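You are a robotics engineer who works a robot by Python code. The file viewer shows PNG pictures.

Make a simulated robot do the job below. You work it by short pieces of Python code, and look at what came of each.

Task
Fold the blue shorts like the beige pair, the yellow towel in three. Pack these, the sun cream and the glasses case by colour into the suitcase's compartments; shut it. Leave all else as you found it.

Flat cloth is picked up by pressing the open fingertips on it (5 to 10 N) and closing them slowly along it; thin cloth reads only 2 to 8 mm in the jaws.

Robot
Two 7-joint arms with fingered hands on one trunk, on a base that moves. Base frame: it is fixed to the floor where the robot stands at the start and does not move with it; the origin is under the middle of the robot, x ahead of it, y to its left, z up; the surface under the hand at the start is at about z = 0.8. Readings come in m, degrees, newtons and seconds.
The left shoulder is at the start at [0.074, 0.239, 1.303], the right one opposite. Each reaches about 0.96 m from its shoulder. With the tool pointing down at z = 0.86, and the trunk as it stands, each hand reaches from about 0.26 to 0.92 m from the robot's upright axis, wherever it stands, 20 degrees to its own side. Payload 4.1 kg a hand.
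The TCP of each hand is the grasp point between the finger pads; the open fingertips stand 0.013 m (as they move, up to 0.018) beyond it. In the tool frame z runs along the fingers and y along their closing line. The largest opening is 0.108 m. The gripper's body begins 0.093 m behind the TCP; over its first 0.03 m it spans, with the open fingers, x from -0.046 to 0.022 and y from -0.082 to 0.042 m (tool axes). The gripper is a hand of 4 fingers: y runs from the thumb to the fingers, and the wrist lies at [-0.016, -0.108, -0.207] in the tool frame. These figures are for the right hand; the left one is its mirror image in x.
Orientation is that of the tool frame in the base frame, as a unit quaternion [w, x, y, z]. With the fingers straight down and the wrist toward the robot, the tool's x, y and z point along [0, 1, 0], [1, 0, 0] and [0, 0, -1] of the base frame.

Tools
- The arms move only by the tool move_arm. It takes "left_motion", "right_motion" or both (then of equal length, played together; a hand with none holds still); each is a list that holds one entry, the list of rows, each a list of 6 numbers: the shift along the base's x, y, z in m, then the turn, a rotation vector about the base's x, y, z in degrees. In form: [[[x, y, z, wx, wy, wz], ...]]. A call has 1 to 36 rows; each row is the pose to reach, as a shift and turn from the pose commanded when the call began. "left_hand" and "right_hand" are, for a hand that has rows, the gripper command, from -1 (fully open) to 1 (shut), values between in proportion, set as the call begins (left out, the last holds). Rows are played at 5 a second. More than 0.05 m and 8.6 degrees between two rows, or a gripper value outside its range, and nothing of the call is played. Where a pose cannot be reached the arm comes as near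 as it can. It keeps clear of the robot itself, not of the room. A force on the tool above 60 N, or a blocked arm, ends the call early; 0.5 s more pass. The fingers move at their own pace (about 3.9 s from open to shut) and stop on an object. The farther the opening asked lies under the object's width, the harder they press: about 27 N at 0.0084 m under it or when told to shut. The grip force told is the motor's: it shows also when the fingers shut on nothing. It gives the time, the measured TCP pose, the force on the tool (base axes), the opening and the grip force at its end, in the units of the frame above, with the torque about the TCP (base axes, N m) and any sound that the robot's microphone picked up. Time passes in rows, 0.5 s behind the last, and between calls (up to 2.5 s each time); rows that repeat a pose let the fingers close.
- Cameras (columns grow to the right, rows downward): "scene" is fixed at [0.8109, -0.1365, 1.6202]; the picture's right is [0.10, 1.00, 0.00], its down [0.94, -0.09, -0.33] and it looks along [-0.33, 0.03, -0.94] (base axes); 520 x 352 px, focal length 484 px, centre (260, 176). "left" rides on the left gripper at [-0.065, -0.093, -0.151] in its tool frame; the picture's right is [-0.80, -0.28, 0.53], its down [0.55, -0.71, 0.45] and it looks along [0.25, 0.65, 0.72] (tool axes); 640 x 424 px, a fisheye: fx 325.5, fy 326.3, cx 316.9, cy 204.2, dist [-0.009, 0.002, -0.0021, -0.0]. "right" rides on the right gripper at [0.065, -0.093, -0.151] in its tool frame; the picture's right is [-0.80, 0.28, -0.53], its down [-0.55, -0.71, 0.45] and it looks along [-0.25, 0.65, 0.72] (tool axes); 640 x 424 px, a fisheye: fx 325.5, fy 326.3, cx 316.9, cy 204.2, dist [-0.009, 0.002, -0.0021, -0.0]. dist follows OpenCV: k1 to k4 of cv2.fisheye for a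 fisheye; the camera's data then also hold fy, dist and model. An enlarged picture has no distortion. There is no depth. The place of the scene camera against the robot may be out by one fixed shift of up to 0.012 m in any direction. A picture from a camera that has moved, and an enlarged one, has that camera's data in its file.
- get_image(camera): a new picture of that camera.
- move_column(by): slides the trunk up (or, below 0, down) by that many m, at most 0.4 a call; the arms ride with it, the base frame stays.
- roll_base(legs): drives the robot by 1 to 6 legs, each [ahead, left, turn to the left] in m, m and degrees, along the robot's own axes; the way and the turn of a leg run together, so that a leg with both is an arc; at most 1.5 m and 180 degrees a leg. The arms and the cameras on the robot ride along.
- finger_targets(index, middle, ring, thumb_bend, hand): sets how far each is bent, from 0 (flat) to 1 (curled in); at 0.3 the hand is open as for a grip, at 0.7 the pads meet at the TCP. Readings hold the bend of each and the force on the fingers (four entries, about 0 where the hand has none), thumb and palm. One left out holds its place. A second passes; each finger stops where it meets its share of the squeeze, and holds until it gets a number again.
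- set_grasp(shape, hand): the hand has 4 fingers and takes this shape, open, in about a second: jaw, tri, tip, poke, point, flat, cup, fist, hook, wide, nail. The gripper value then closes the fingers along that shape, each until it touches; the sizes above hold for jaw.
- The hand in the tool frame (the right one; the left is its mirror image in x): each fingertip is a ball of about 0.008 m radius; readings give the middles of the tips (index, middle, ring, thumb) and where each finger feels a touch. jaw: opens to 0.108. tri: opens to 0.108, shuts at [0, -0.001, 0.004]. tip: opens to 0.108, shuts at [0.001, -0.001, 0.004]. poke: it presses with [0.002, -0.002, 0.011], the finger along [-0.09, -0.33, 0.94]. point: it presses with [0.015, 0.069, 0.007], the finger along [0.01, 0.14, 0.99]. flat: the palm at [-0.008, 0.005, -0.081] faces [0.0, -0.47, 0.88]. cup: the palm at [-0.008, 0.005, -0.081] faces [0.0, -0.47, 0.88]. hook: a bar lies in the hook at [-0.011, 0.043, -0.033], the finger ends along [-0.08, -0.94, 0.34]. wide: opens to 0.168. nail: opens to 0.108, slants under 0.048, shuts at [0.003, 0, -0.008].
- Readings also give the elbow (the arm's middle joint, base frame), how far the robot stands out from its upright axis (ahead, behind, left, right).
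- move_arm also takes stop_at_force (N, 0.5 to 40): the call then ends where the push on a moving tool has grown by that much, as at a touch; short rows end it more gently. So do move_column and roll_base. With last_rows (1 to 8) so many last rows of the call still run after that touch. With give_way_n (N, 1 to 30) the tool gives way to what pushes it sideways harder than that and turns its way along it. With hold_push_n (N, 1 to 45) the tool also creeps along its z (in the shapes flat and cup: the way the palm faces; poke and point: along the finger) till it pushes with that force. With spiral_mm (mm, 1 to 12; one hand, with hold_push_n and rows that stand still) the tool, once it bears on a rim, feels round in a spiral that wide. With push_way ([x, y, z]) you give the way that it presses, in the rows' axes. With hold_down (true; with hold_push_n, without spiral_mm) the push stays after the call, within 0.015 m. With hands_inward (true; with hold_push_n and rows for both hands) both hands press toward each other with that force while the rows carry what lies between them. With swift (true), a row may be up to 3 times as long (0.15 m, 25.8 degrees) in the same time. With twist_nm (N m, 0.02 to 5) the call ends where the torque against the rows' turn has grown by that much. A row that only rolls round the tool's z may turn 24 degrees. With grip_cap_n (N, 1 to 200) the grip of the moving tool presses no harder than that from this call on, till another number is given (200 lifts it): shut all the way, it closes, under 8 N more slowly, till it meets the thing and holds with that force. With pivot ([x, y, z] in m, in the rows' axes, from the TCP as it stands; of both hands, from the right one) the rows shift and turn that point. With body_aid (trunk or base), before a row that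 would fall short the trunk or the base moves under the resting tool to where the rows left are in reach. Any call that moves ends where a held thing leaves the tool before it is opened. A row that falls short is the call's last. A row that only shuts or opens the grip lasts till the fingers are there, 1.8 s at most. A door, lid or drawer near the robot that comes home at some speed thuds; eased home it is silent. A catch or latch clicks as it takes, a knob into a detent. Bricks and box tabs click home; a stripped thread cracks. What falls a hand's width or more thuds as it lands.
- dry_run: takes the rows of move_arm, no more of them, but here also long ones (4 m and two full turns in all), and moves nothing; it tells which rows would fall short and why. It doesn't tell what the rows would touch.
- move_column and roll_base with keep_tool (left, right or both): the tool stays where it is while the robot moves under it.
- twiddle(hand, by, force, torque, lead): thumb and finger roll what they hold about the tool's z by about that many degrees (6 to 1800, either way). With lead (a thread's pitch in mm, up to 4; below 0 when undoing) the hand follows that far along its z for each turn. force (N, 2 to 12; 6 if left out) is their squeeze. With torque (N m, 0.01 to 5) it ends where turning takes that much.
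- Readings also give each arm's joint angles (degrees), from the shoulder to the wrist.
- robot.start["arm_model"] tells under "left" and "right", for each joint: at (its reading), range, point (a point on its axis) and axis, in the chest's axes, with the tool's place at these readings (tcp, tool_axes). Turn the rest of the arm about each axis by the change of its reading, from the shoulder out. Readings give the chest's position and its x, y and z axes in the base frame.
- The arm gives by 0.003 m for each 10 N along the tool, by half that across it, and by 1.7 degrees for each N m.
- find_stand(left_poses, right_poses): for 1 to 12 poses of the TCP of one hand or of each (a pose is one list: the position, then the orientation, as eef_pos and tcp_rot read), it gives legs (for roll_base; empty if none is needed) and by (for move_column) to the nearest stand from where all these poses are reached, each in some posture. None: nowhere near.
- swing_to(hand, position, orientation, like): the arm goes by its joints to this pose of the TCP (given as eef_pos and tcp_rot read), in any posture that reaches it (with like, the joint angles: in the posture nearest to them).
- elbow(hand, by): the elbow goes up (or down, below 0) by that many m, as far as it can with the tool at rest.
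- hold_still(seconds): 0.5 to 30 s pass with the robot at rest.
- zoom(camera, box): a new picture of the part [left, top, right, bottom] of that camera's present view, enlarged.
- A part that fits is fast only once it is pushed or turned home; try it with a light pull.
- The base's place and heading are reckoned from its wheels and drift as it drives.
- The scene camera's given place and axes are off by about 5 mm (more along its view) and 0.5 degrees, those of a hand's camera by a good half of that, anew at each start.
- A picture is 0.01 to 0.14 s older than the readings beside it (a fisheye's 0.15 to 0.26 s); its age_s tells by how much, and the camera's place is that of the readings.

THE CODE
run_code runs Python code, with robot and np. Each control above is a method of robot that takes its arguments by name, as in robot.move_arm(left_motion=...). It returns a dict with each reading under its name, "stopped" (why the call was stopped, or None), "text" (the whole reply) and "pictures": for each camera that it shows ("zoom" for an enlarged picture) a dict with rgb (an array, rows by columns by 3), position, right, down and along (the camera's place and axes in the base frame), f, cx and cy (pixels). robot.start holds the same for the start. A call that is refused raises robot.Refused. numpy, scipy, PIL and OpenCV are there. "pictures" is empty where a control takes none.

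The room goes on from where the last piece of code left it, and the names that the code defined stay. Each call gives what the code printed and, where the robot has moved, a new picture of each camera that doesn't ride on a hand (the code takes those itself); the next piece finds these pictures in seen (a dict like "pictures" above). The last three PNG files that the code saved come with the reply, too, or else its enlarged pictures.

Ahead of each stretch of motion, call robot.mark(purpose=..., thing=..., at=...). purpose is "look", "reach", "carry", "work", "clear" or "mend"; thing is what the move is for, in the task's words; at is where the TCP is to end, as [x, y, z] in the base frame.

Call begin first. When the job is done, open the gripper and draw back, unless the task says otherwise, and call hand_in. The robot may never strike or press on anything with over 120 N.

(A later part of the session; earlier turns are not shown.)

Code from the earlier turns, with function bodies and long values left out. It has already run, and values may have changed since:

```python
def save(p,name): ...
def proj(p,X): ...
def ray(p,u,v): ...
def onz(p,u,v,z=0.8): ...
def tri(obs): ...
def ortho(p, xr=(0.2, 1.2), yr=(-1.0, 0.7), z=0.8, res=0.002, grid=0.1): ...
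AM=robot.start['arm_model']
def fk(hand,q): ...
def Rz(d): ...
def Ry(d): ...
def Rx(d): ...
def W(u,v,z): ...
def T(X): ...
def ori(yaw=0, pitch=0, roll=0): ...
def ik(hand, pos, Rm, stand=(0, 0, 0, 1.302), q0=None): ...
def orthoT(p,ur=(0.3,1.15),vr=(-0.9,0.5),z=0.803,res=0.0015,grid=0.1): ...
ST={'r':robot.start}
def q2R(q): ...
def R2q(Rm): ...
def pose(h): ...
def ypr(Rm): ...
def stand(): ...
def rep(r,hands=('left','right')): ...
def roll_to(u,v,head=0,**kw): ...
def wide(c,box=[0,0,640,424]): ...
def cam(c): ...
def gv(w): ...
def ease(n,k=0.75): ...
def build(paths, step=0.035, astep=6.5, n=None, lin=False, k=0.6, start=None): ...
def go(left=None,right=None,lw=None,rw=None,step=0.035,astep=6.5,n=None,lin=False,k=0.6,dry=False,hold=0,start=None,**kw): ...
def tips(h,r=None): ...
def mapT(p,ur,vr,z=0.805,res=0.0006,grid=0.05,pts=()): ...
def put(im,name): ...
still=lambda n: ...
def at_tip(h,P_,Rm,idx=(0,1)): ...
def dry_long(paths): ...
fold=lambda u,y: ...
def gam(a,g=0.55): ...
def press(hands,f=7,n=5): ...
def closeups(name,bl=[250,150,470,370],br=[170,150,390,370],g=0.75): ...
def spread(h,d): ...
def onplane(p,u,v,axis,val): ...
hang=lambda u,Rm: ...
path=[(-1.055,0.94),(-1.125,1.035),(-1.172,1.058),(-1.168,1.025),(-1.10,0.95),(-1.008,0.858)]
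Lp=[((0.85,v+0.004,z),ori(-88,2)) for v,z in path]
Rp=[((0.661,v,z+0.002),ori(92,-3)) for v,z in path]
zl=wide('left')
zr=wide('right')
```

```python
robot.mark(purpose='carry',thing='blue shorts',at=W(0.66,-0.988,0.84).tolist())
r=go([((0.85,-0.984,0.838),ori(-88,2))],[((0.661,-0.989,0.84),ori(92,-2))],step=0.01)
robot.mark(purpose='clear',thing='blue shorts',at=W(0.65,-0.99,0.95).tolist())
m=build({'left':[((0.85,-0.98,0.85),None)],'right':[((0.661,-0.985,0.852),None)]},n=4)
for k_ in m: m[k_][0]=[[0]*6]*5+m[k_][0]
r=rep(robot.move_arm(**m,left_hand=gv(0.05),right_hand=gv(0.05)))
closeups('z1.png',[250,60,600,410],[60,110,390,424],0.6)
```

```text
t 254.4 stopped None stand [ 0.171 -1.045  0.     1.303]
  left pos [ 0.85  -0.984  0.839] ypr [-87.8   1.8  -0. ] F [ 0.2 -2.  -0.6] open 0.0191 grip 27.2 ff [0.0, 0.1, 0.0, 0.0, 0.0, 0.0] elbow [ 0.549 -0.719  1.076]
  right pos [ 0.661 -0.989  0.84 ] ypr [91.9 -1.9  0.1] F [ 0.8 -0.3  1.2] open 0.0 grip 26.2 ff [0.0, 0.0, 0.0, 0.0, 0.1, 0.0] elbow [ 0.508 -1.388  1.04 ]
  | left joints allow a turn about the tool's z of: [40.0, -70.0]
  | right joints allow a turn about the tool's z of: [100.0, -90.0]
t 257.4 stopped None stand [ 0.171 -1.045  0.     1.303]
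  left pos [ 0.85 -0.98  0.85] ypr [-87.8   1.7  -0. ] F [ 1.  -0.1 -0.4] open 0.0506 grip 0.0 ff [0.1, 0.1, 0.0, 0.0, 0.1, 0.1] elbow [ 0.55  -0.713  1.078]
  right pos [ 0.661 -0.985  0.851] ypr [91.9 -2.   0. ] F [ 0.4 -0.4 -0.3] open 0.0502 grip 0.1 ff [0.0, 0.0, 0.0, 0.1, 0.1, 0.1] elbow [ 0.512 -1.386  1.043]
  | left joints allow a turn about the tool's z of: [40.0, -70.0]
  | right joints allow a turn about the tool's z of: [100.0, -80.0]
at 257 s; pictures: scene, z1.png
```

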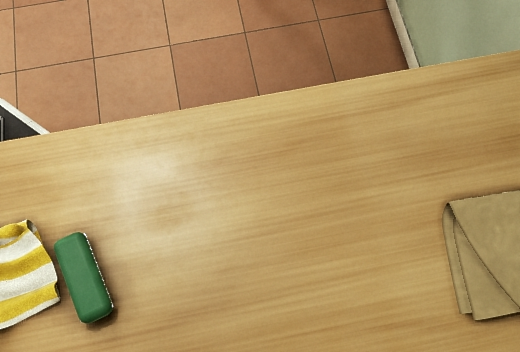

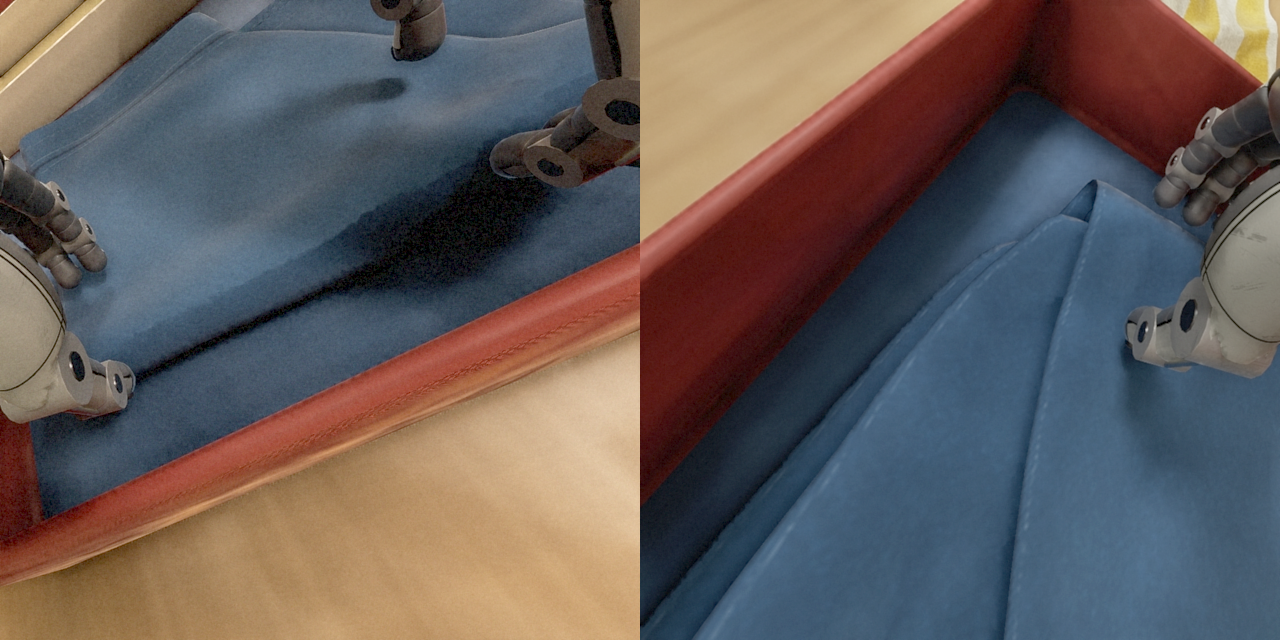

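```python
qL=np.array([17.1,16.7,-44.5,103.5,0.7,-72.5,39.4]);qR=np.array([17.7,24.3,-46.1,106.5,4.9,-70.7,42.4])
for st in [(0.17,-0.90,-38,1.302),(0.17,-1.0,-35,1.302),(0.17,-1.05,-45,1.302),(0.17,-1.15,-40,1.302),(0.17,-1.1,-25,1.302),(0.17,-0.95,-50,1.302)]:
    print(st)
    for v,z in [(-1.42,1.07),(-1.32,0.83)]:
        o=[]
        for h,u,q0 in [('left',0.865,qL),('right',0.65,qR)]:
            q,e,a,pts=ik(h,(u,v,z),ori(-88),st,q0=q0)
            o.append(f'{h} e={e:.3f} a={a:.1f} q={q.round(0)} elb={pts[3].round(2)}')
        print('   ',*o,sep=' | ')
```

```text
(0.17, -0.9, -38, 1.302)
    | left e=0.003 a=0.8 q=[ 87.  11. -58.  21.  91. -57. -29.] elb=[ 0.64 -1.05  1.3 ] | right e=0.000 a=0.0 q=[  50.   -7.  -12.   80.  -29. -114.   62.] elb=[ 0.38 -1.24  1.07]
    | left e=0.000 a=0.0 q=[ 58.  10. -30.  35.  59. -52. -37.] elb=[ 0.64 -0.97  1.12] | right e=0.000 a=0.0 q=[ 33.  -5. -38.  70. -20. -99.  92.] elb=[ 0.3  -1.2   0.99]
(0.17, -1.0, -35, 1.302)
    | left e=0.000 a=0.0 q=[ 65.  16. -25.  61.  54. -78. -18.] elb=[ 0.68 -1.05  1.18] | right e=0.000 a=0.0 q=[  45.  -22.   -6.   86.  -50. -114.   56.] elb=[ 0.39 -1.23  1.06]
    | left e=0.000 a=0.0 q=[ 44.  21. -32.  63.  57. -59. -29.] elb=[ 0.66 -0.95  1.07] | right e=0.000 a=0.0 q=[  29.   -9.  -45.   74.  -21. -107.  100.] elb=[ 0.3  -1.27  0.98]
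(0.17, -1.05, -45, 1.302)
    | left e=0.000 a=0.0 q=[ 49.  33. -18.  86.  57. -85. -10.] elb=[ 0.72 -1.04  1.13] | right e=0.000 a=0.0 q=[  84.   15.  -78.   98.   59. -114.  137.] elb=[ 0.36 -1.52  1.28]
    | left e=0.000 a=0.0 q=[ 28.  36. -24.  83.  57. -61. -23.] elb=[ 0.67 -0.94  1.04] | right e=0.000 a=0.0 q=[  40.  -14.  -66.   66.   -2. -108.  114.] elb=[ 0.31 -1.32  1.02]
(0.17, -1.15, -40, 1.302)
    | left e=0.000 a=0.0 q=[ 44.  36. -15.  96.  61. -88. -11.] elb=[ 0.72 -1.06  1.11] | right e=0.000 a=0.0 q=[  91.   13.  -82.  103.   71. -114.  154.] elb=[ 0.42 -1.58  1.31]
    | left e=0.000 a=0.0 q=[ 23.  38. -20.  90.  60. -65. -28.] elb=[ 0.65 -0.96  1.03] | right e=0.000 a=0.0 q=[  49.  -13.  -80.   71.   19. -114.  135.] elb=[ 0.36 -1.42  1.05]
(0.17, -1.1, -25, 1.302)
    | left e=0.000 a=0.0 q=[ 63.  15. -28.  70.  58. -81. -19.] elb=[ 0.68 -1.06  1.17] | right e=0.017 a=7.4 q=[  33.  -22.  -13.   98.  -58. -114.   58.] elb=[ 0.38 -1.27  1.02]
    | left e=0.000 a=0.0 q=[ 44.  21. -37.  67.  61. -61. -33.] elb=[ 0.64 -0.97  1.06] | right e=0.000 a=0.0 q=[  23.  -12.  -44.   78.  -28. -114.  104.] elb=[ 0.32 -1.31  0.97]
(0.17, -0.95, -50, 1.302)
    | left e=0.000 a=0.0 q=[ 56.  30. -20.  72.  54. -80. -11.] elb=[ 0.72 -1.03  1.16] | right e=0.000 a=0.0 q=[  74.   11.  -64.   85.   37. -114.  112.] elb=[ 0.31 -1.42  1.21]
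    | left e=0.000 a=0.0 q=[ 34.  32. -25.  72.  55. -59. -21.] elb=[ 0.68 -0.93  1.05] | right e=0.000 a=0.0 q=[  50.   -7.  -71.   64.   11. -100.  114.] elb=[ 0.3  -1.29  1.06]
at 257 s; pictures: none, as the robot has not moved
```

```python
for st in [(0.15,-1.0,-35,1.302),(0.15,-0.97,-30,1.302),(0.15,-1.02,-28,1.302),(0.15,-1.0,-35,1.38)]:
    print(st)
    for v,z in [(-1.40,1.07),(-1.32,0.83)]:
        o=[]
        for h,u,q0,y in [('left',0.865,qL,-88),('right',0.65,qR,-68)]:
            q,e,a,pts=ik(h,(u,v,z),ori(y,8 if z>1 else 3),st,q0=q0)
            o.append(f'{h} e={e:.3f} a={a:.1f} q={q.round(0)} elb={pts[3].round(2)} wr={pts[6].round(2)}')
        print('   ',*o,sep=' | ')
```

```text
(0.15, -1.0, -35, 1.302)
    | left e=0.000 a=0.0 q=[ 60.  20. -21.  67.  57. -73. -21.] elb=[ 0.67 -1.01  1.16] wr=[ 0.88 -1.3   1.22] | right e=0.000 a=0.0 q=[  42.   -8.  -28.   95.  -30. -114.   57.] elb=[ 0.34 -1.3   1.03] wr=[ 0.6  -1.32  1.22]
    | left e=0.000 a=0.0 q=[ 46.  20. -30.  58.  61. -56. -35.] elb=[ 0.64 -0.96  1.07] wr=[ 0.88 -1.24  0.99] | right e=0.000 a=0.0 q=[ 28.  -5. -49.  78. -21. -96.  86.] elb=[ 0.27 -1.29  0.97] wr=[ 0.6  -1.25  0.99]
(0.15, -0.97, -30, 1.302)
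    | left e=0.000 a=0.0 q=[ 71.  13. -31.  50.  65. -64. -25.] elb=[ 0.66 -1.    1.21] wr=[ 0.88 -1.3   1.22] | right e=0.000 a=0.0 q=[  40.   -3.  -23.   99.  -30. -114.   54.] elb=[ 0.35 -1.29  1.02] wr=[ 0.6  -1.32  1.22]
    | left e=0.000 a=0.0 q=[ 58.   9. -31.  35.  65. -52. -45.] elb=[ 0.62 -0.99  1.12] wr=[ 0.88 -1.24  0.99] | right e=0.000 a=0.0 q=[ 26.   1. -44.  83. -21. -97.  84.] elb=[ 0.27 -1.28  0.97] wr=[ 0.6  -1.25  0.99]
(0.15, -1.02, -28, 1.302)
    | left e=0.000 a=0.0 q=[ 66.  18. -33.  62.  67. -67. -22.] elb=[ 0.67 -1.    1.19] wr=[ 0.88 -1.3   1.22] | right e=0.000 a=0.0 q=[  37.  -10.  -21.  100.  -40. -114.   50.] elb=[ 0.36 -1.28  1.01] wr=[ 0.6  -1.32  1.22]
    | left e=0.000 a=0.0 q=[ 51.  14. -33.  49.  63. -56. -40.] elb=[ 0.63 -0.97  1.09] wr=[ 0.88 -1.24  0.99] | right e=0.000 a=0.0 q=[  24.   -2.  -46.   84.  -24. -100.   86.] elb=[ 0.27 -1.3   0.96] wr=[ 0.6  -1.25  0.99]
(0.15, -1.0, -35, 1.38)
    | left e=0.000 a=0.0 q=[ 56.  18. -24.  63.  57. -66. -26.] elb=[ 0.66 -1.01  1.21] wr=[ 0.88 -1.3   1.22] | right e=0.000 a=0.0 q=[  39.    3.  -42.   95.  -17. -112.   74.] elb=[ 0.3  -1.36  1.09] wr=[ 0.6  -1.32  1.22]
    | left e=0.000 a=0.0 q=[ 50.  15. -35.  36.  73. -46. -51.] elb=[ 0.63 -1.    1.17] wr=[ 0.88 -1.24  0.99] | right e=0.000 a=0.0 q=[ 27.  -5. -52.  66. -21. -86.  93.] elb=[ 0.26 -1.28  1.05] wr=[ 0.6  -1.25  0.99]
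at 257 s; pictures: none, as the robot has not moved
```

```python
robot.mark(purpose='clear',thing='blue shorts',at=W(0.69,-1.15,0.96).tolist())
Lp=[((0.848,-0.99,0.93),ori(-86,2)),((0.79,-0.95,0.975),ori(-50,2)),((0.645,-0.935,0.96),ori(13,4))]
Rp=[((0.661,-0.997,0.93),ori(90,-2)),((0.66,-1.10,0.965),ori(66,0)),((0.69,-1.15,0.96),ori(33,4))]
m=go(Lp,Rp,step=0.04,astep=7.5,dry=True)
r=go(Lp,Rp,step=0.04,astep=7.5,lw=0.06,rw=0.06)
zl=wide('left');zr=wide('right')
put(gam(np.hstack([zl['rgb'],zr['rgb']]),0.7),'z2.png')
put(gam(np.hstack([mapT(zl,(0.5,1.0),(-1.3,-0.85),z=0.815,res=0.0008),mapT(zr,(0.5,1.0),(-1.3,-0.85),z=0.815,res=0.0008)]),0.7),'z1.png')
```

```text
23 rows; every row is in reach
left fingertips at the last pose, as now bent (base frame): [[0.768, -0.863, 0.959], [0.763, -0.846, 0.959], [0.757, -0.829, 0.963], [0.701, -0.874, 0.955]]
right fingertips at the last pose, as now bent (base frame): [[0.821, -1.049, 0.958], [0.833, -1.063, 0.959], [0.843, -1.076, 0.963], [0.776, -1.099, 0.955]]
t 262.5 stopped None stand [ 0.171 -1.045  0.     1.303]
  left pos [ 0.645 -0.935  0.961] ypr [12.8  4.2  0.1] F [ 0.8  0.3 -1.1] open 0.0585 grip 0.0 ff [0.0, 0.1, 0.0, 0.1, 0.1, 0.0] elbow [ 0.377 -0.724  0.951]
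  right pos [ 0.69 -1.15  0.96] ypr [33.3  4.1  0. ] F [-0.2 -0.4 -0.1] open 0.0583 grip 0.0 ff [0.0, 0.0, 0.1, 0.0, 0.0, 0.0] elbow [ 0.412 -1.482  1.02 ]
  | left joints allow a turn about the tool's z of: [340.0, -20.0]
  | right joints allow a turn about the tool's z of: [60.0, -250.0]
at 263 s; pictures: scene, z2.png, z1.png
```

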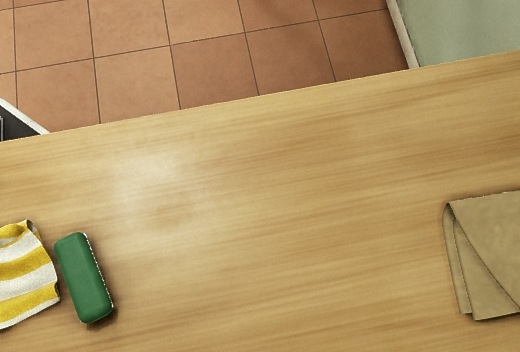

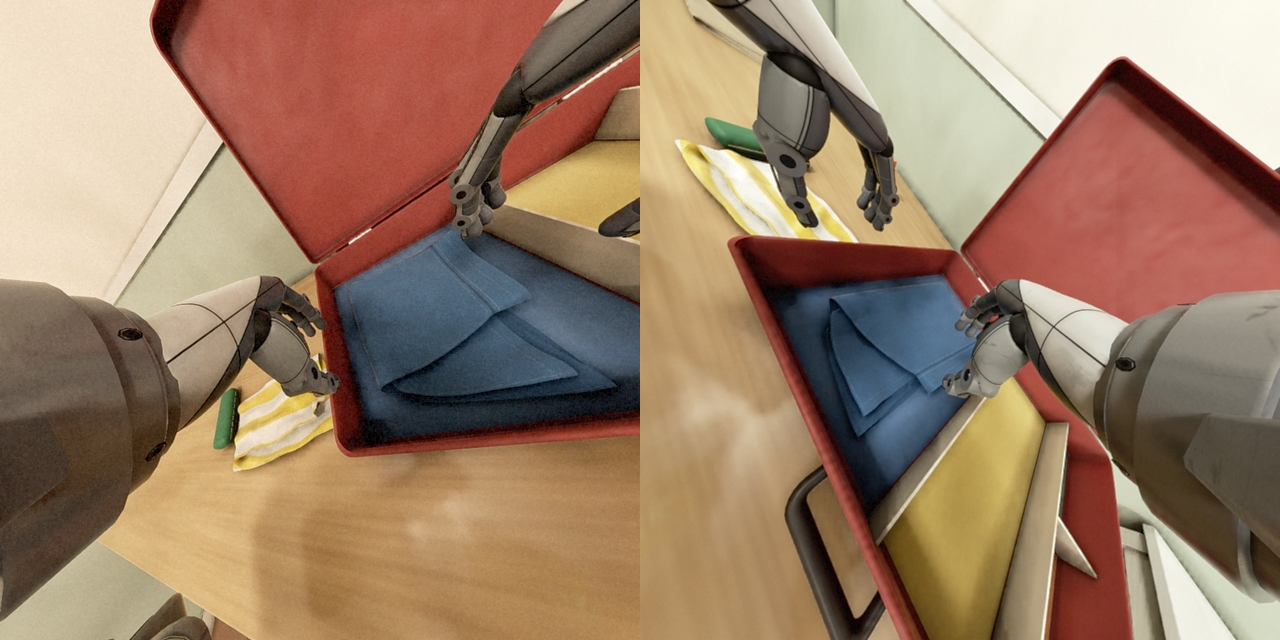

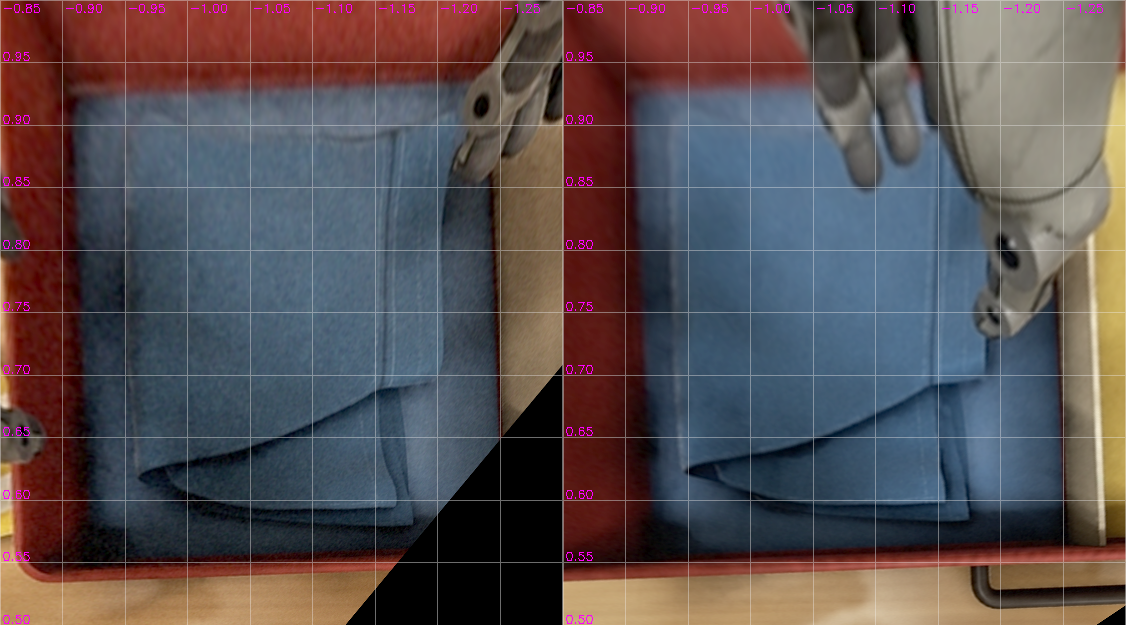

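```python
import inspect
print(stand(), pose('left'), pose('right'))
```

```text
(np.float64(0.17115055971360382), np.float64(-1.0450658859180697), 0.0, 1.3028) (array([ 0.645, -0.935,  0.961]), array([[-0.221,  0.973,  0.071],
       [ 0.975,  0.221,  0.017],
       [ 0.001,  0.073, -0.997]])) (array([ 0.69, -1.15,  0.96]), array([[-0.549,  0.833,  0.059],
       [ 0.836,  0.548,  0.039],
       [ 0.   ,  0.071, -0.998]]))
at 263 s; pictures: none, as the robot has not moved
```

```python
robot.mark(purpose='reach',thing='yellow towel',at=W(0.56,-0.61,0.96).tolist())
roll_to(0.085,-0.72,0)
pl=wide('left'); pr=wide('right')
a=mapT(pl,(0.40,0.85),(-0.98,-0.40),z=0.81,res=0.0007); b=mapT(pr,(0.40,0.85),(-0.98,-0.40),z=0.81,res=0.0007)
put(np.hstack([a,b]),'m.png')
put(gam(np.hstack([cam('left')['rgb'],cam('right')['rgb']]),0.8),'c.png')
```

```text
t 265.2 stopped None stand [ 0.08  -0.71   0.3    1.303]
  left pos [ 0.557 -0.601  0.961] ypr [13.1  4.1 -0. ] F [ 0.3 -0.8 -0.8] open 0.0585 grip 0.1 ff [0.1, 0.1, 0.0, 0.0, 0.1, 0.1] elbow [ 0.288 -0.393  0.951]
  right pos [ 0.603 -0.816  0.96 ] ypr [33.7  4.1 -0.1] F [-0.3 -0.8 -0.4] open 0.0583 grip 0.0 ff [0.0, 0.1, 0.1, 0.1, 0.0, 0.1] elbow [ 0.326 -1.15   1.02 ]
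at 265 s; pictures: scene, m.png, c.png
```

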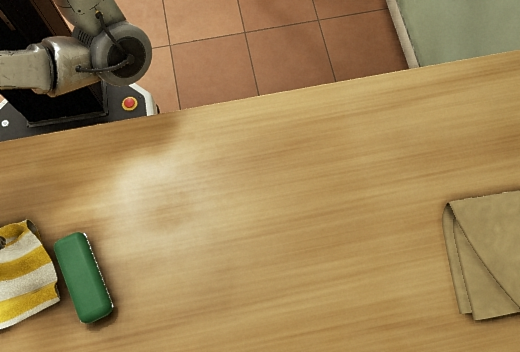

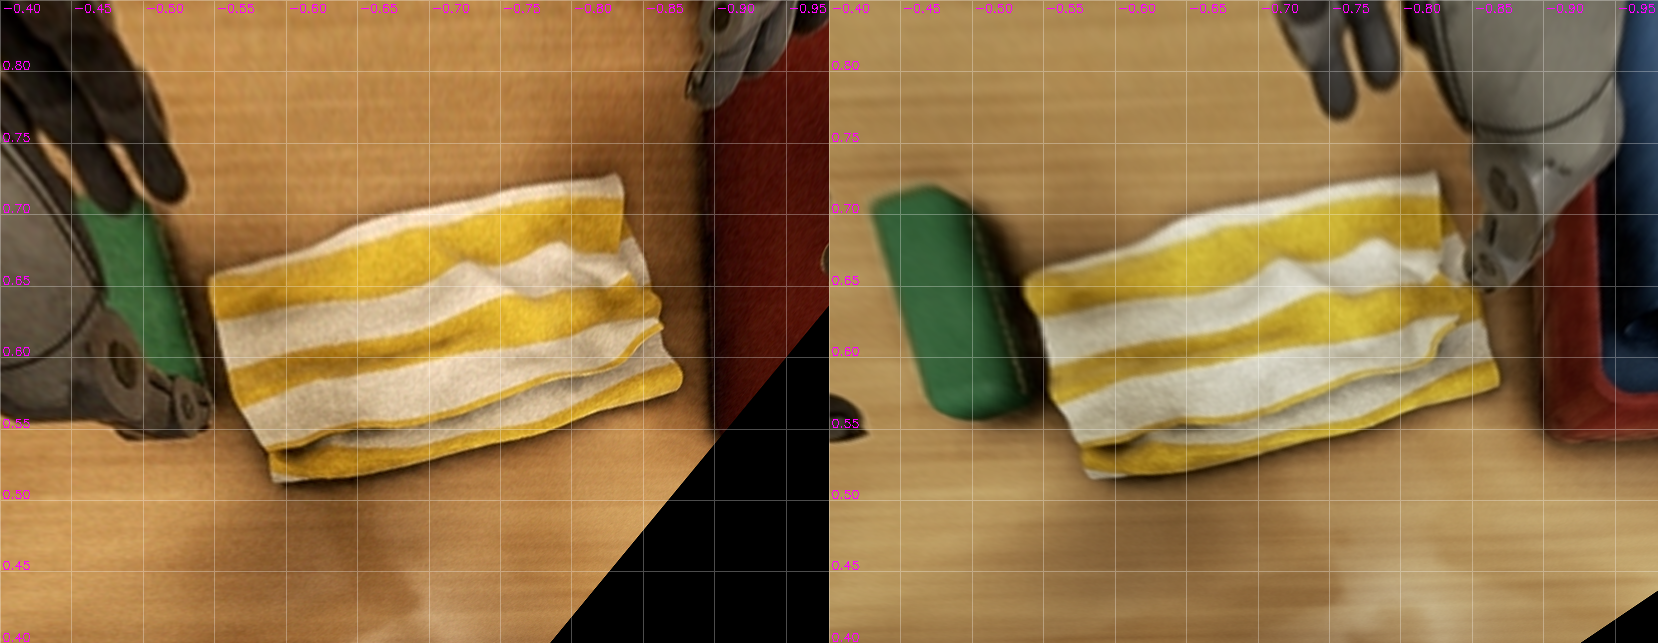

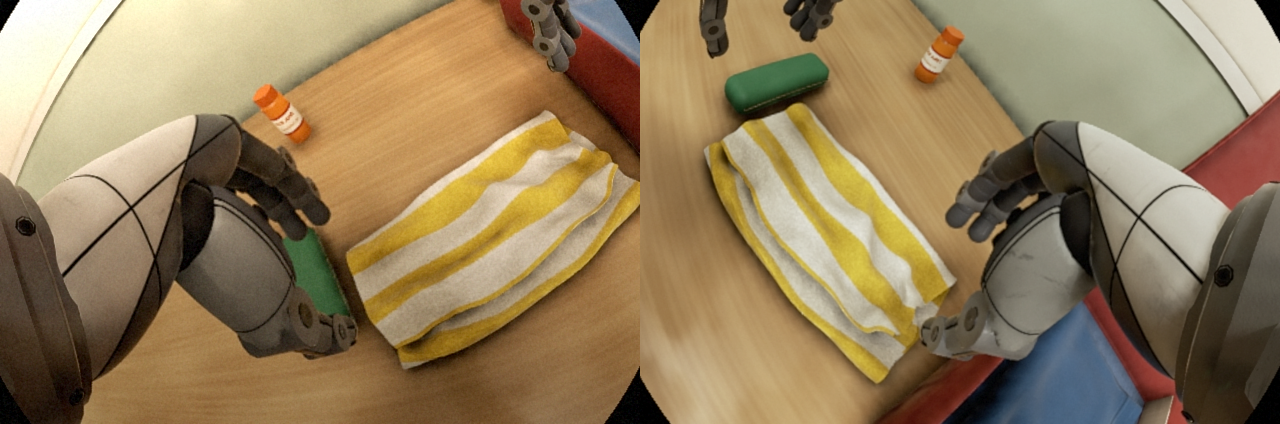

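```python
r=ST['r']
print([k for k in r.keys()])
print(r['left_fingertips'], r['right_fingertips'])
qL=np.array(r['left_joint angles']) if 'left_joint angles' in r else qL
qR=np.array(r['right_joint angles']) if 'right_joint angles' in r else qR
print(qL,qR); print(AM['left']['range']); print(AM['right']['range'])
for st in [(0.15,-0.99,-33,1.303),(0.15,-0.99,-33,1.38),(0.15,-0.95,-40,1.38),(0.15,-0.92,-45,1.38),(0.15,-1.02,-25,1.38)]:
    print(st)
    for h,q0,u,yaws in (('left',qL,0.85,(-88,)),('right',qR,0.64,(-68,-78,-88))):
        for y in yaws:
            out=[]
            for v,z,pt in ((-1.44,0.96,8),(-1.32,0.83,5),(-1.32,1.0,5)):
                q,e,ea,pts=ik(h,(u,v,z),ori(y,pt,0),st,q0)
                lo,hi=np.array(AM[h]['range']).T
                out.append((round(e*1000,1),round(ea,1),round(float(np.min(np.minimum(q-lo,hi-q))),0),int(np.argmin(np.minimum(q-lo,hi-q))),pts[3].round(2).tolist()))
            print('  ',h,y,out)
```

```text
['stopped', 'text', 't', 'left_eef_pos', 'left_tcp_rot', 'left_wrist_force', 'left_torque', 'left_opening', 'left_grasp_force', 'left_shape', 'left_bend', 'left_finger forces', 'left_fingertips', 'left_joint angles', 'left_elbow', 'right_eef_pos', 'right_tcp_rot', 'right_wrist_force', 'right_torque', 'right_opening', 'right_grasp_force', 'right_shape', 'right_bend', 'right_finger forces', 'right_fingertips', 'right_joint angles', 'right_elbow', 'trunk travel left (down, up)', 'robot x, y, heading', 'stands out', 'chest position', 'chest axes', 'pictures']
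[[-0.008, 0.0376, 0.0027], [0.0103, 0.037, 0.0037], [0.0281, 0.0379, 0.0002], [0.0039, -0.0379, 0.0033]] [[0.0093, 0.0374, 0.0047], [-0.011, 0.0381, 0.0038], [-0.0265, 0.0383, 0.0002], [-0.0037, -0.0377, 0.0036]]
[  16.6   16.5  -49.7  132.3  -16.2 -112.6   60.5] [ 22.5  36.7 -42.7 132.9  23.8 -80.   33.2]
[[-66.0, 170.0], [-23.0, 147.0], [-147.0, 147.0], [2.0, 144.0], [-164.0, 164.0], [-115.0, 115.0], [-172.0, 172.0]]
[[-66.0, 170.0], [-23.0, 147.0], [-147.0, 147.0], [2.0, 144.0], [-164.0, 164.0], [-115.0, 115.0], [-172.0, 172.0]]
(0.15, -0.99, -33, 1.303)
   left -88 [(np.float64(0.0), np.float64(0.0), 30.0, 1, [0.63, -1.05, 1.16]), (np.float64(0.0), np.float64(0.0), 43.0, 1, [0.64, -0.94, 1.08]), (np.float64(0.0), np.float64(0.0), 40.0, 5, [0.65, -0.94, 1.1])]
   right -68 [(np.float64(0.0), np.float64(0.0), 8.0, 5, [0.27, -1.4, 1.02]), (np.float64(0.0), np.float64(0.0), 16.0, 5, [0.26, -1.31, 0.98]), (np.float64(0.0), np.float64(0.0), 1.0, 5, [0.31, -1.26, 1.0])]
   right -78 [(np.float64(0.0), np.float64(0.0), 3.0, 5, [0.29, -1.38, 1.02]), (np.float64(0.0), np.float64(0.0), 13.0, 5, [0.27, -1.27, 0.97]), (np.float64(0.0), np.float64(0.0), 1.0, 5, [0.32, -1.22, 1.01])]
   right -88 [(np.float64(0.0), np.float64(0.0), 1.0, 5, [0.31, -1.34, 1.01]), (np.float64(0.0), np.float64(0.0), 9.0, 5, [0.29, -1.25, 0.98]), (np.float64(0.0), np.float64(0.0), 1.0, 5, [0.34, -1.18, 1.02])]
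(0.15, -0.99, -33, 1.38)
   left -88 [(np.float64(1.6), np.float64(0.4), 19.0, 3, [0.62, -1.08, 1.27]), (np.float64(0.0), np.float64(0.0), 34.0, 3, [0.63, -0.98, 1.17]), (np.float64(0.0), np.float64(0.0), 44.0, 1, [0.64, -0.93, 1.16])]
   right -68 [(np.float64(0.0), np.float64(0.0), 18.0, 5, [0.25, -1.39, 1.08]), (np.float64(0.0), np.float64(0.0), 25.0, 1, [0.26, -1.31, 1.05]), (np.float64(0.0), np.float64(0.0), 4.0, 5, [0.29, -1.32, 1.07])]
   right -78 [(np.float64(0.0), np.float64(0.0), 11.0, 5, [0.27, -1.38, 1.08]), (np.float64(0.0), np.float64(0.0), 20.0, 5, [0.28, -1.3, 1.06]), (np.float64(0.0), np.float64(0.0), 1.0, 5, [0.3, -1.29, 1.07])]
   right -88 [(np.float64(0.0), np.float64(0.0), 6.0, 5, [0.29, -1.37, 1.09]), (np.float64(0.0), np.float64(0.0), 16.0, 5, [0.3, -1.28, 1.06]), (np.float64(0.0), np.float64(0.0), 1.0, 5, [0.31, -1.24, 1.07])]
(0.15, -0.95, -40, 1.38)
   left -88 [(np.float64(0.4), np.float64(0.1), 19.0, 3, [0.63, -1.08, 1.27]), (np.float64(0.0), np.float64(0.0), 38.0, 3, [0.63, -0.97, 1.15]), (np.float64(0.0), np.float64(0.0), 47.0, 1, [0.65, -0.92, 1.15])]
   right -68 [(np.float64(0.0), np.float64(0.0), 25.0, 5, [0.24, -1.34, 1.09]), (np.float64(0.0), np.float64(0.0), 22.0, 1, [0.25, -1.28, 1.06]), (np.float64(0.0), np.float64(0.0), 9.0, 5, [0.27, -1.3, 1.09])]
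   right -78 [(np.float64(0.0), np.float64(0.0), 20.0, 5, [0.27, -1.32, 1.09]), (np.float64(0.0), np.float64(0.0), 19.0, 1, [0.27, -1.26, 1.07]), (np.float64(0.0), np.float64(0.0), 5.0, 5, [0.29, -1.27, 1.09])]
   right -88 [(np.float64(0.0), np.float64(0.0), 14.0, 5, [0.29, -1.32, 1.11]), (np.float64(0.0), np.float64(0.0), 16.0, 1, [0.29, -1.25, 1.09]), (np.float64(0.0), np.float64(0.0), 2.0, 5, [0.3, -1.25, 1.1])]
(0.15, -0.92, -45, 1.38)
   left -88 [(np.float64(0.5), np.float64(0.1), 19.0, 3, [0.63, -1.07, 1.27]), (np.float64(0.0), np.float64(0.0), 39.0, 3, [0.64, -0.97, 1.15]), (np.float64(0.0), np.float64(0.0), 50.0, 1, [0.67, -0.92, 1.16])]
   right -68 [(np.float64(0.0), np.float64(0.0), 27.0, 1, [0.24, -1.31, 1.1]), (np.float64(0.0), np.float64(0.0), 20.0, 1, [0.25, -1.25, 1.08]), (np.float64(0.0), np.float64(0.0), 14.0, 5, [0.26, -1.28, 1.1])]
   right -78 [(np.float64(0.0), np.float64(0.0), 23.0, 1, [0.26, -1.29, 1.11]), (np.float64(0.0), np.float64(0.0), 16.0, 1, [0.27, -1.24, 1.09]), (np.float64(0.0), np.float64(0.0), 9.0, 5, [0.28, -1.26, 1.11])]
   right -88 [(np.float64(0.0), np.float64(0.0), 19.0, 1, [0.29, -1.27, 1.12]), (np.float64(0.0), np.float64(0.0), 13.0, 1, [0.29, -1.22, 1.11]), (np.float64(0.0), np.float64(0.0), 6.0, 5, [0.3, -1.23, 1.11])]
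(0.15, -1.02, -25, 1.38)
   left -88 [(np.float64(9.3), np.float64(2.4), 19.0, 3, [0.6, -1.08, 1.27]), (np.float64(4.4), np.float64(1.1), 19.0, 3, [0.61, -1.03, 1.2]), (np.float64(0.0), np.float64(0.0), 39.0, 1, [0.63, -0.94, 1.18])]
   right -68 [(np.float64(0.0), np.float64(0.0), 12.0, 5, [0.27, -1.42, 1.06]), (np.float64(0.0), np.float64(0.0), 21.0, 5, [0.26, -1.33, 1.03]), (np.float64(0.0), np.float64(0.0), 1.0, 5, [0.3, -1.32, 1.05])]
   right -78 [(np.float64(0.0), np.float64(0.0), 6.0, 5, [0.28, -1.4, 1.06]), (np.float64(0.0), np.float64(0.0), 16.0, 5, [0.28, -1.31, 1.04]), (np.float64(0.0), np.float64(0.0), 1.0, 5, [0.31, -1.27, 1.05])]
   right -88 [(np.float64(0.0), np.float64(0.0), 1.0, 5, [0.3, -1.39, 1.07]), (np.float64(0.0), np.float64(0.0), 12.0, 5, [0.3, -1.29, 1.04]), (np.float64(0.0), np.float64(0.0), 1.0, 5, [0.32, -1.22, 1.06])]
at 265 s; pictures: none, as the robot has not moved
```

```python
print(ST['r']['stands out'], ST['r']['trunk travel left (down, up)'])
RL=ori(13,4,0); RR=ori(25,4,0)
thL=np.array([0.0041,-0.0412,0.0033]); thR=thL*[-1,1,1]
PL=np.array([0.502,-0.625,0.809])-RL@thL; PR=np.array([0.548,-0.826,0.809])-RR@thR
print(PL,PR)
robot.mark(purpose='reach',thing='yellow towel',at=W(*PL).tolist())
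go(left=[(PL+[0,0,0.028],RL)],right=[(PR+[0,0,0.028],RR)],lw=0.066,rw=0.066,step=0.025)
print(tips('left'),tips('right'))
pl=wide('left'); pr=wide('right')
pts=list(tips('left'))+list(tips('right'))
a=mapT(pl,(0.45,0.78),(-0.93,-0.50),z=0.81,res=0.00055,pts=pts); b=mapT(pr,(0.45,0.78),(-0.93,-0.50),z=0.81,res=0.00055,pts=pts)
put(np.hstack([a,b]),'m.png')
put(gam(np.hstack([cam('left')['rgb'],cam('right')['rgb']]),0.8),'c.png')
```

```text
[0.59, 0.29, 0.4, 0.52] [-0.81, 0.13]
[ 0.543 -0.62   0.815] [ 0.583 -0.805  0.815]
t 266.7 stopped None stand [ 0.08  -0.71   0.2    1.303]
  left pos [ 0.543 -0.621  0.843] ypr [13.1  4.1  0.1] F [-0.6 -0.8 -0.2] open 0.0657 grip 0.1 ff [0.0, 0.0, 0.0, 0.0, 0.0, 0.0] elbow [ 0.225 -0.378  0.937]
  right pos [ 0.583 -0.806  0.843] ypr [25.2  3.8  0.3] F [ 0.2 -0.4 -0.4] open 0.0652 grip 0.1 ff [0.0, 0.0, 0.0, 0.1, 0.0, 0.1] elbow [ 0.253 -1.116  0.97 ]
  | left joints allow a turn about the tool's z of: [340.0, -40.0]
  | right joints allow a turn about the tool's z of: [40.0, -300.0]
[[ 0.584 -0.619  0.842]
 [ 0.579 -0.601  0.843]
 [ 0.576 -0.584  0.846]
 [ 0.503 -0.625  0.836]] [[ 0.616 -0.78   0.841]
 [ 0.624 -0.797  0.842]
 [ 0.632 -0.813  0.846]
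 [ 0.548 -0.826  0.837]]
at 267 s; pictures: scene, m.png, c.png
```

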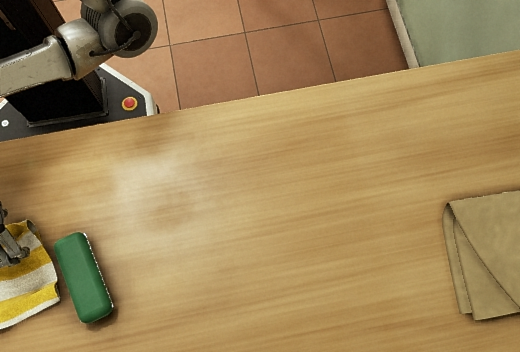

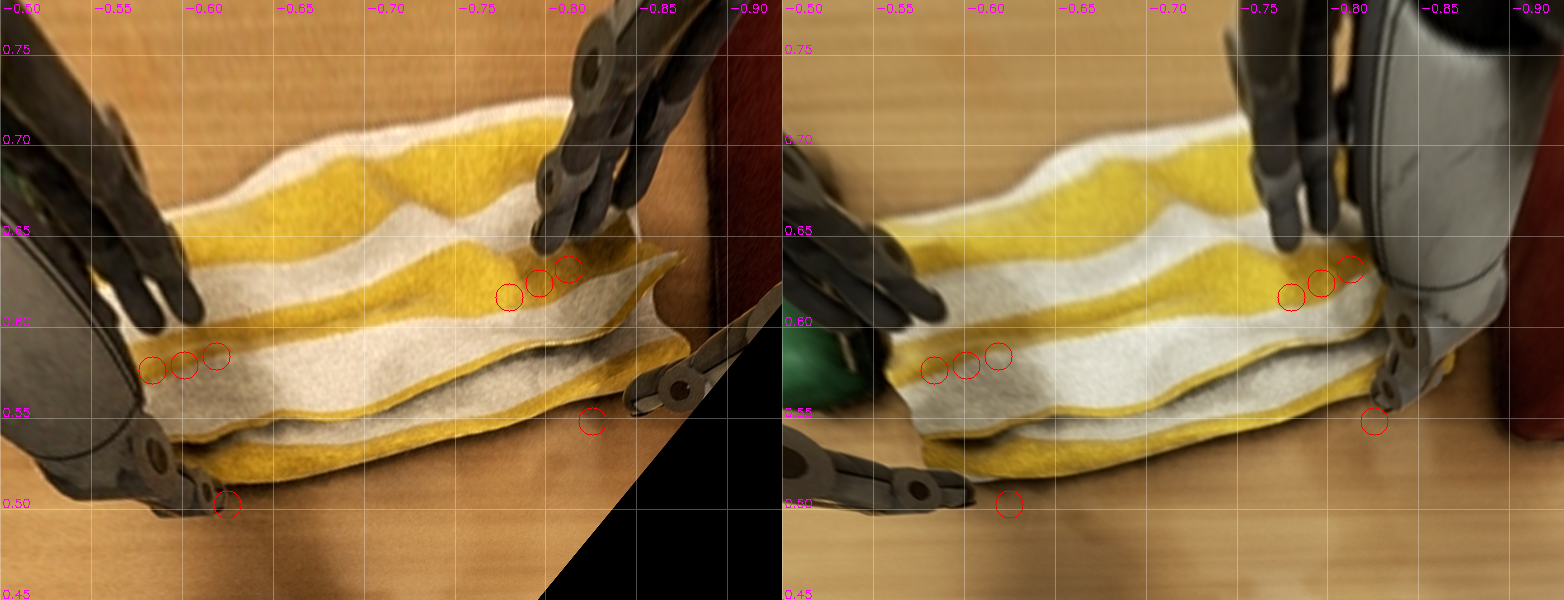

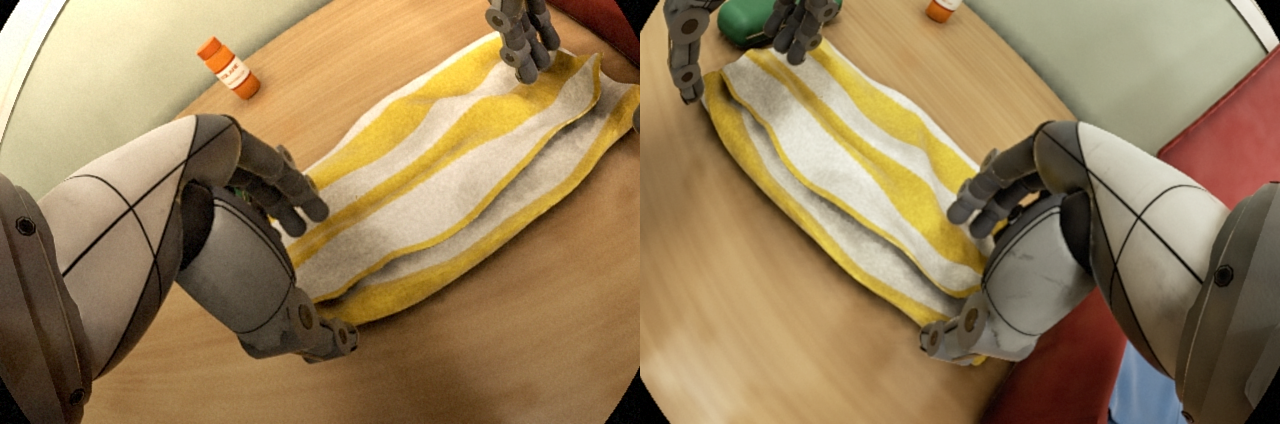

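```python
robot.mark(purpose='reach',thing='yellow towel',at=W(*PL).tolist())
go(left=[(PL+[0,0,0.002],RL)],right=[(PR+[0,0,0.002],RR)],step=0.012)
press(['left','right'],8,4)
print(tips('left'),tips('right'))
closeups('c0.png',[200,110,440,380],[200,110,440,380])
robot.mark(purpose='work',thing='yellow towel',at=W(*PL).tolist())
rep(robot.move_arm(left_motion=still(12),right_motion=still(12),left_hand=1,right_hand=1,hold_push_n=8))
closeups('c1.png',[200,110,440,380],[200,110,440,380])
put(gam(np.hstack([cam('left')['rgb'],cam('right')['rgb']]),0.8),'c.png')
```

```text
t 267.9 stopped None stand [ 0.08  -0.71   0.2    1.303]
  left pos [ 0.543 -0.619  0.818] ypr [13.1  4.1 -0. ] F [0.1 0.4 0.4] open 0.0657 grip 0.0 ff [0.1, 0.0, 0.0, 0.0, 0.1, 0.0] elbow [ 0.219 -0.373  0.938]
  right pos [ 0.584 -0.805  0.817] ypr [24.7  4.2  0. ] F [ 0.3 -0.1  0.5] open 0.0652 grip 0.2 ff [0.0, 0.1, 0.0, 0.0, 0.0, 0.0] elbow [ 0.242 -1.11   0.964]
  | left joints allow a turn about the tool's z of: [340.0, -40.0]
  | right joints allow a turn about the tool's z of: [40.0, -300.0]
t 269.1 stopped None stand [ 0.08  -0.71   0.2    1.303]
  left pos [ 0.544 -0.62   0.815] ypr [12.9  3.4 -0.1] F [0.5 1.9 6.7] open 0.0657 grip 0.1 ff [0.1, 0.0, 0.0, 0.0, 7.8, 0.0] elbow [ 0.22  -0.374  0.938]
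  right pos [ 0.584 -0.805  0.815] ypr [24.9  3.9 -0.3] F [ 1.  -0.4  8.8] open 0.065 grip 0.1 ff [0.0, 0.0, 0.1, 0.1, 8.6, 0.0] elbow [ 0.244 -1.109  0.964]
  | left joints allow a turn about the tool's z of: [340.0, -40.0]
  | right joints allow a turn about the tool's z of: [40.0, -300.0]
[[ 0.585 -0.618  0.814]
 [ 0.58  -0.601  0.815]
 [ 0.577 -0.583  0.818]
 [ 0.503 -0.625  0.81 ]] [[ 0.617 -0.779  0.813]
 [ 0.625 -0.796  0.814]
 [ 0.633 -0.812  0.818]
 [ 0.549 -0.825  0.809]]
t 275.2 stopped None stand [ 0.08  -0.71   0.2    1.303]
  left pos [ 0.543 -0.621  0.816] ypr [12.9  4.1 -0.2] F [-1.3 -1.1  8.5] open 0.0 grip 26.9 ff [0.0, 0.0, 0.1, 0.0, 0.0, 0.0] elbow [ 0.218 -0.374  0.937]
  right pos [ 0.584 -0.804  0.815] ypr [25.   4.4 -0.1] F [-1.5  0.7  7. ] open 0.0 grip 26.7 ff [0.0, 0.1, 0.0, 0.0, 0.1, 0.0] elbow [ 0.243 -1.109  0.964]
  | left joints allow a turn about the tool's z of: [340.0, -40.0]
  | right joints allow a turn about the tool's z of: [40.0, -300.0]
at 275 s; pictures: scene, c0.png, c1.png, c.png
```

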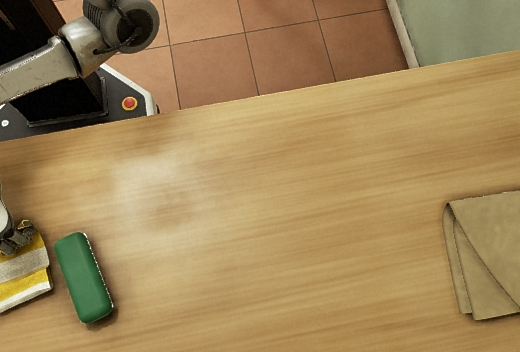

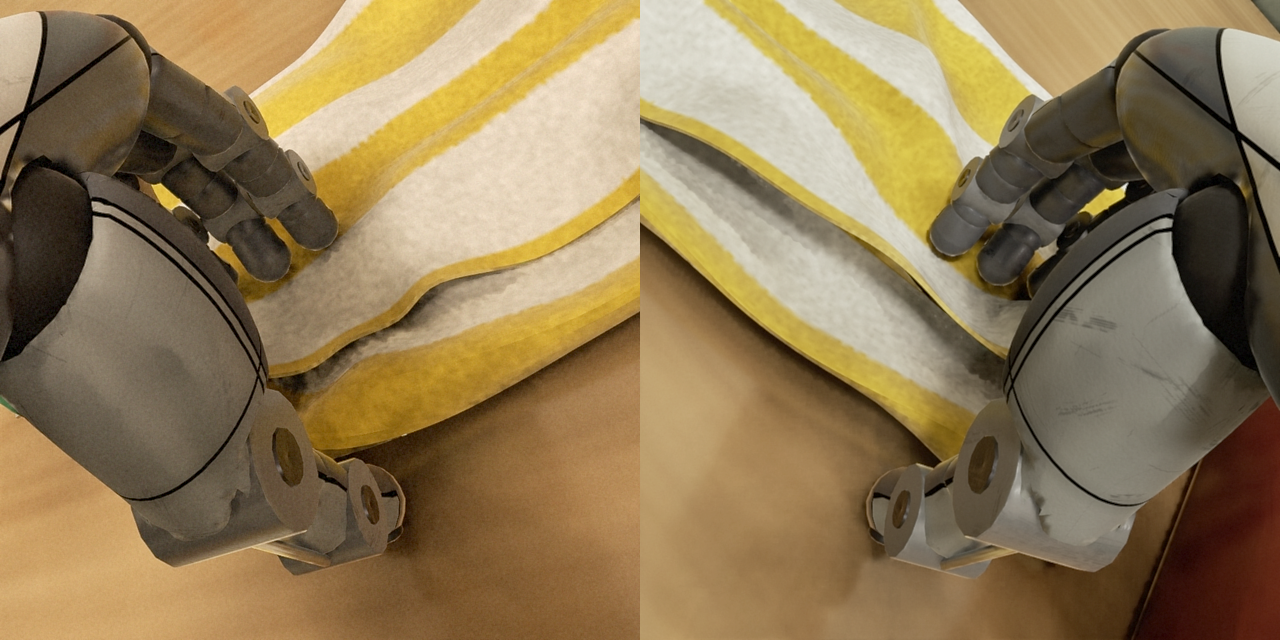

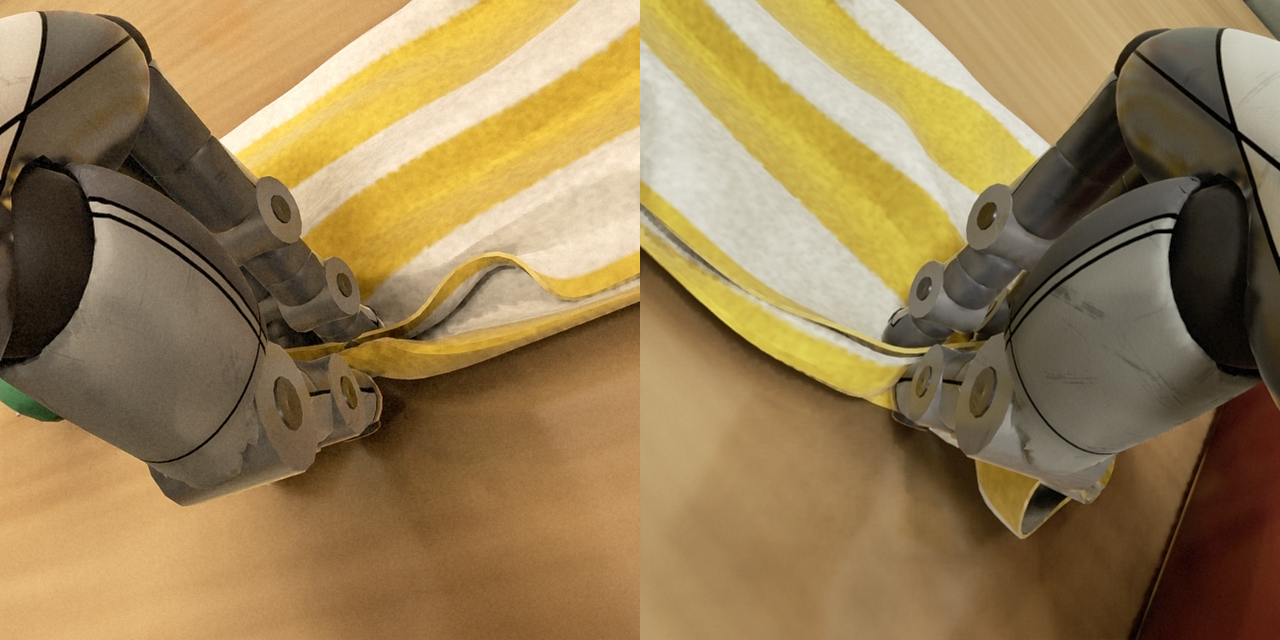

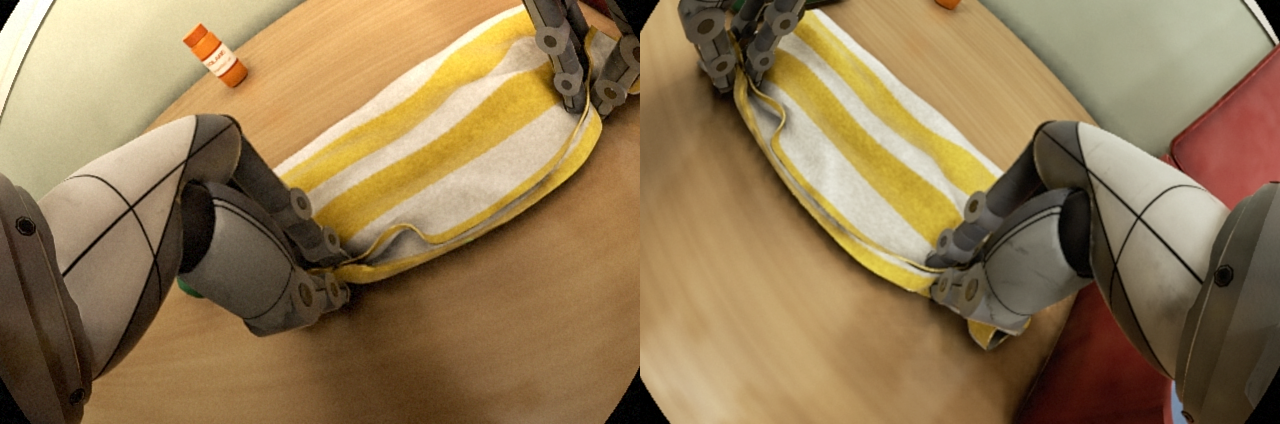

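```python
pL,_=pose('left'); pR,_=pose('right')
e=(pL-pR); e[2]=0; d0=np.linalg.norm(e); e/=d0; f=np.array([e[1],-e[0],0]); print(d0,e,f)
robot.mark(purpose='carry',thing='yellow towel',at=W(*(pL+f*0.04+[0,0,0.10])).tolist())
RL=ori(13,6,0); RR=ori(25,6,0)
go(left=[(pL+f*0.008+[0,0,0.045]+e*0.001,None),(pL+f*0.04+[0,0,0.10]+e*0.002,RL)],right=[(pR+f*0.008+[0,0,0.045]-e*0.001,None),(pR+f*0.04+[0,0,0.10]-e*0.002,RR)],step=0.018)
put(gam(np.hstack([cam('left')['rgb'],cam('right')['rgb']]),0.8),'c.png')
closeups('c1.png',[280,60,640,420],[0,60,360,420])
```

```text
0.18768124573329115 [-0.22   0.976  0.   ] [0.976 0.22  0.   ]
t 277.1 stopped None stand [ 0.08  -0.71   0.2    1.303]
  left pos [ 0.582 -0.609  0.912] ypr [12.9  5.8  0.1] F [ 0.  0. -1.] open 0.0 grip 27.0 ff [0.0, 0.0, 0.0, 0.0, 0.0, 0.0] elbow [ 0.274 -0.385  0.948]
  right pos [ 0.624 -0.798  0.911] ypr [24.8  5.9 -0.1] F [ 0.3  1.5 -0.2] open 0.0 grip 27.3 ff [0.0, 0.1, 0.1, 0.0, 0.1, 0.1] elbow [ 0.305 -1.105  0.983]
  | left joints allow a turn about the tool's z of: [340.0, -40.0]
  | right joints allow a turn about the tool's z of: [40.0, -300.0]
at 277 s; pictures: scene, c.png, c1.png
```

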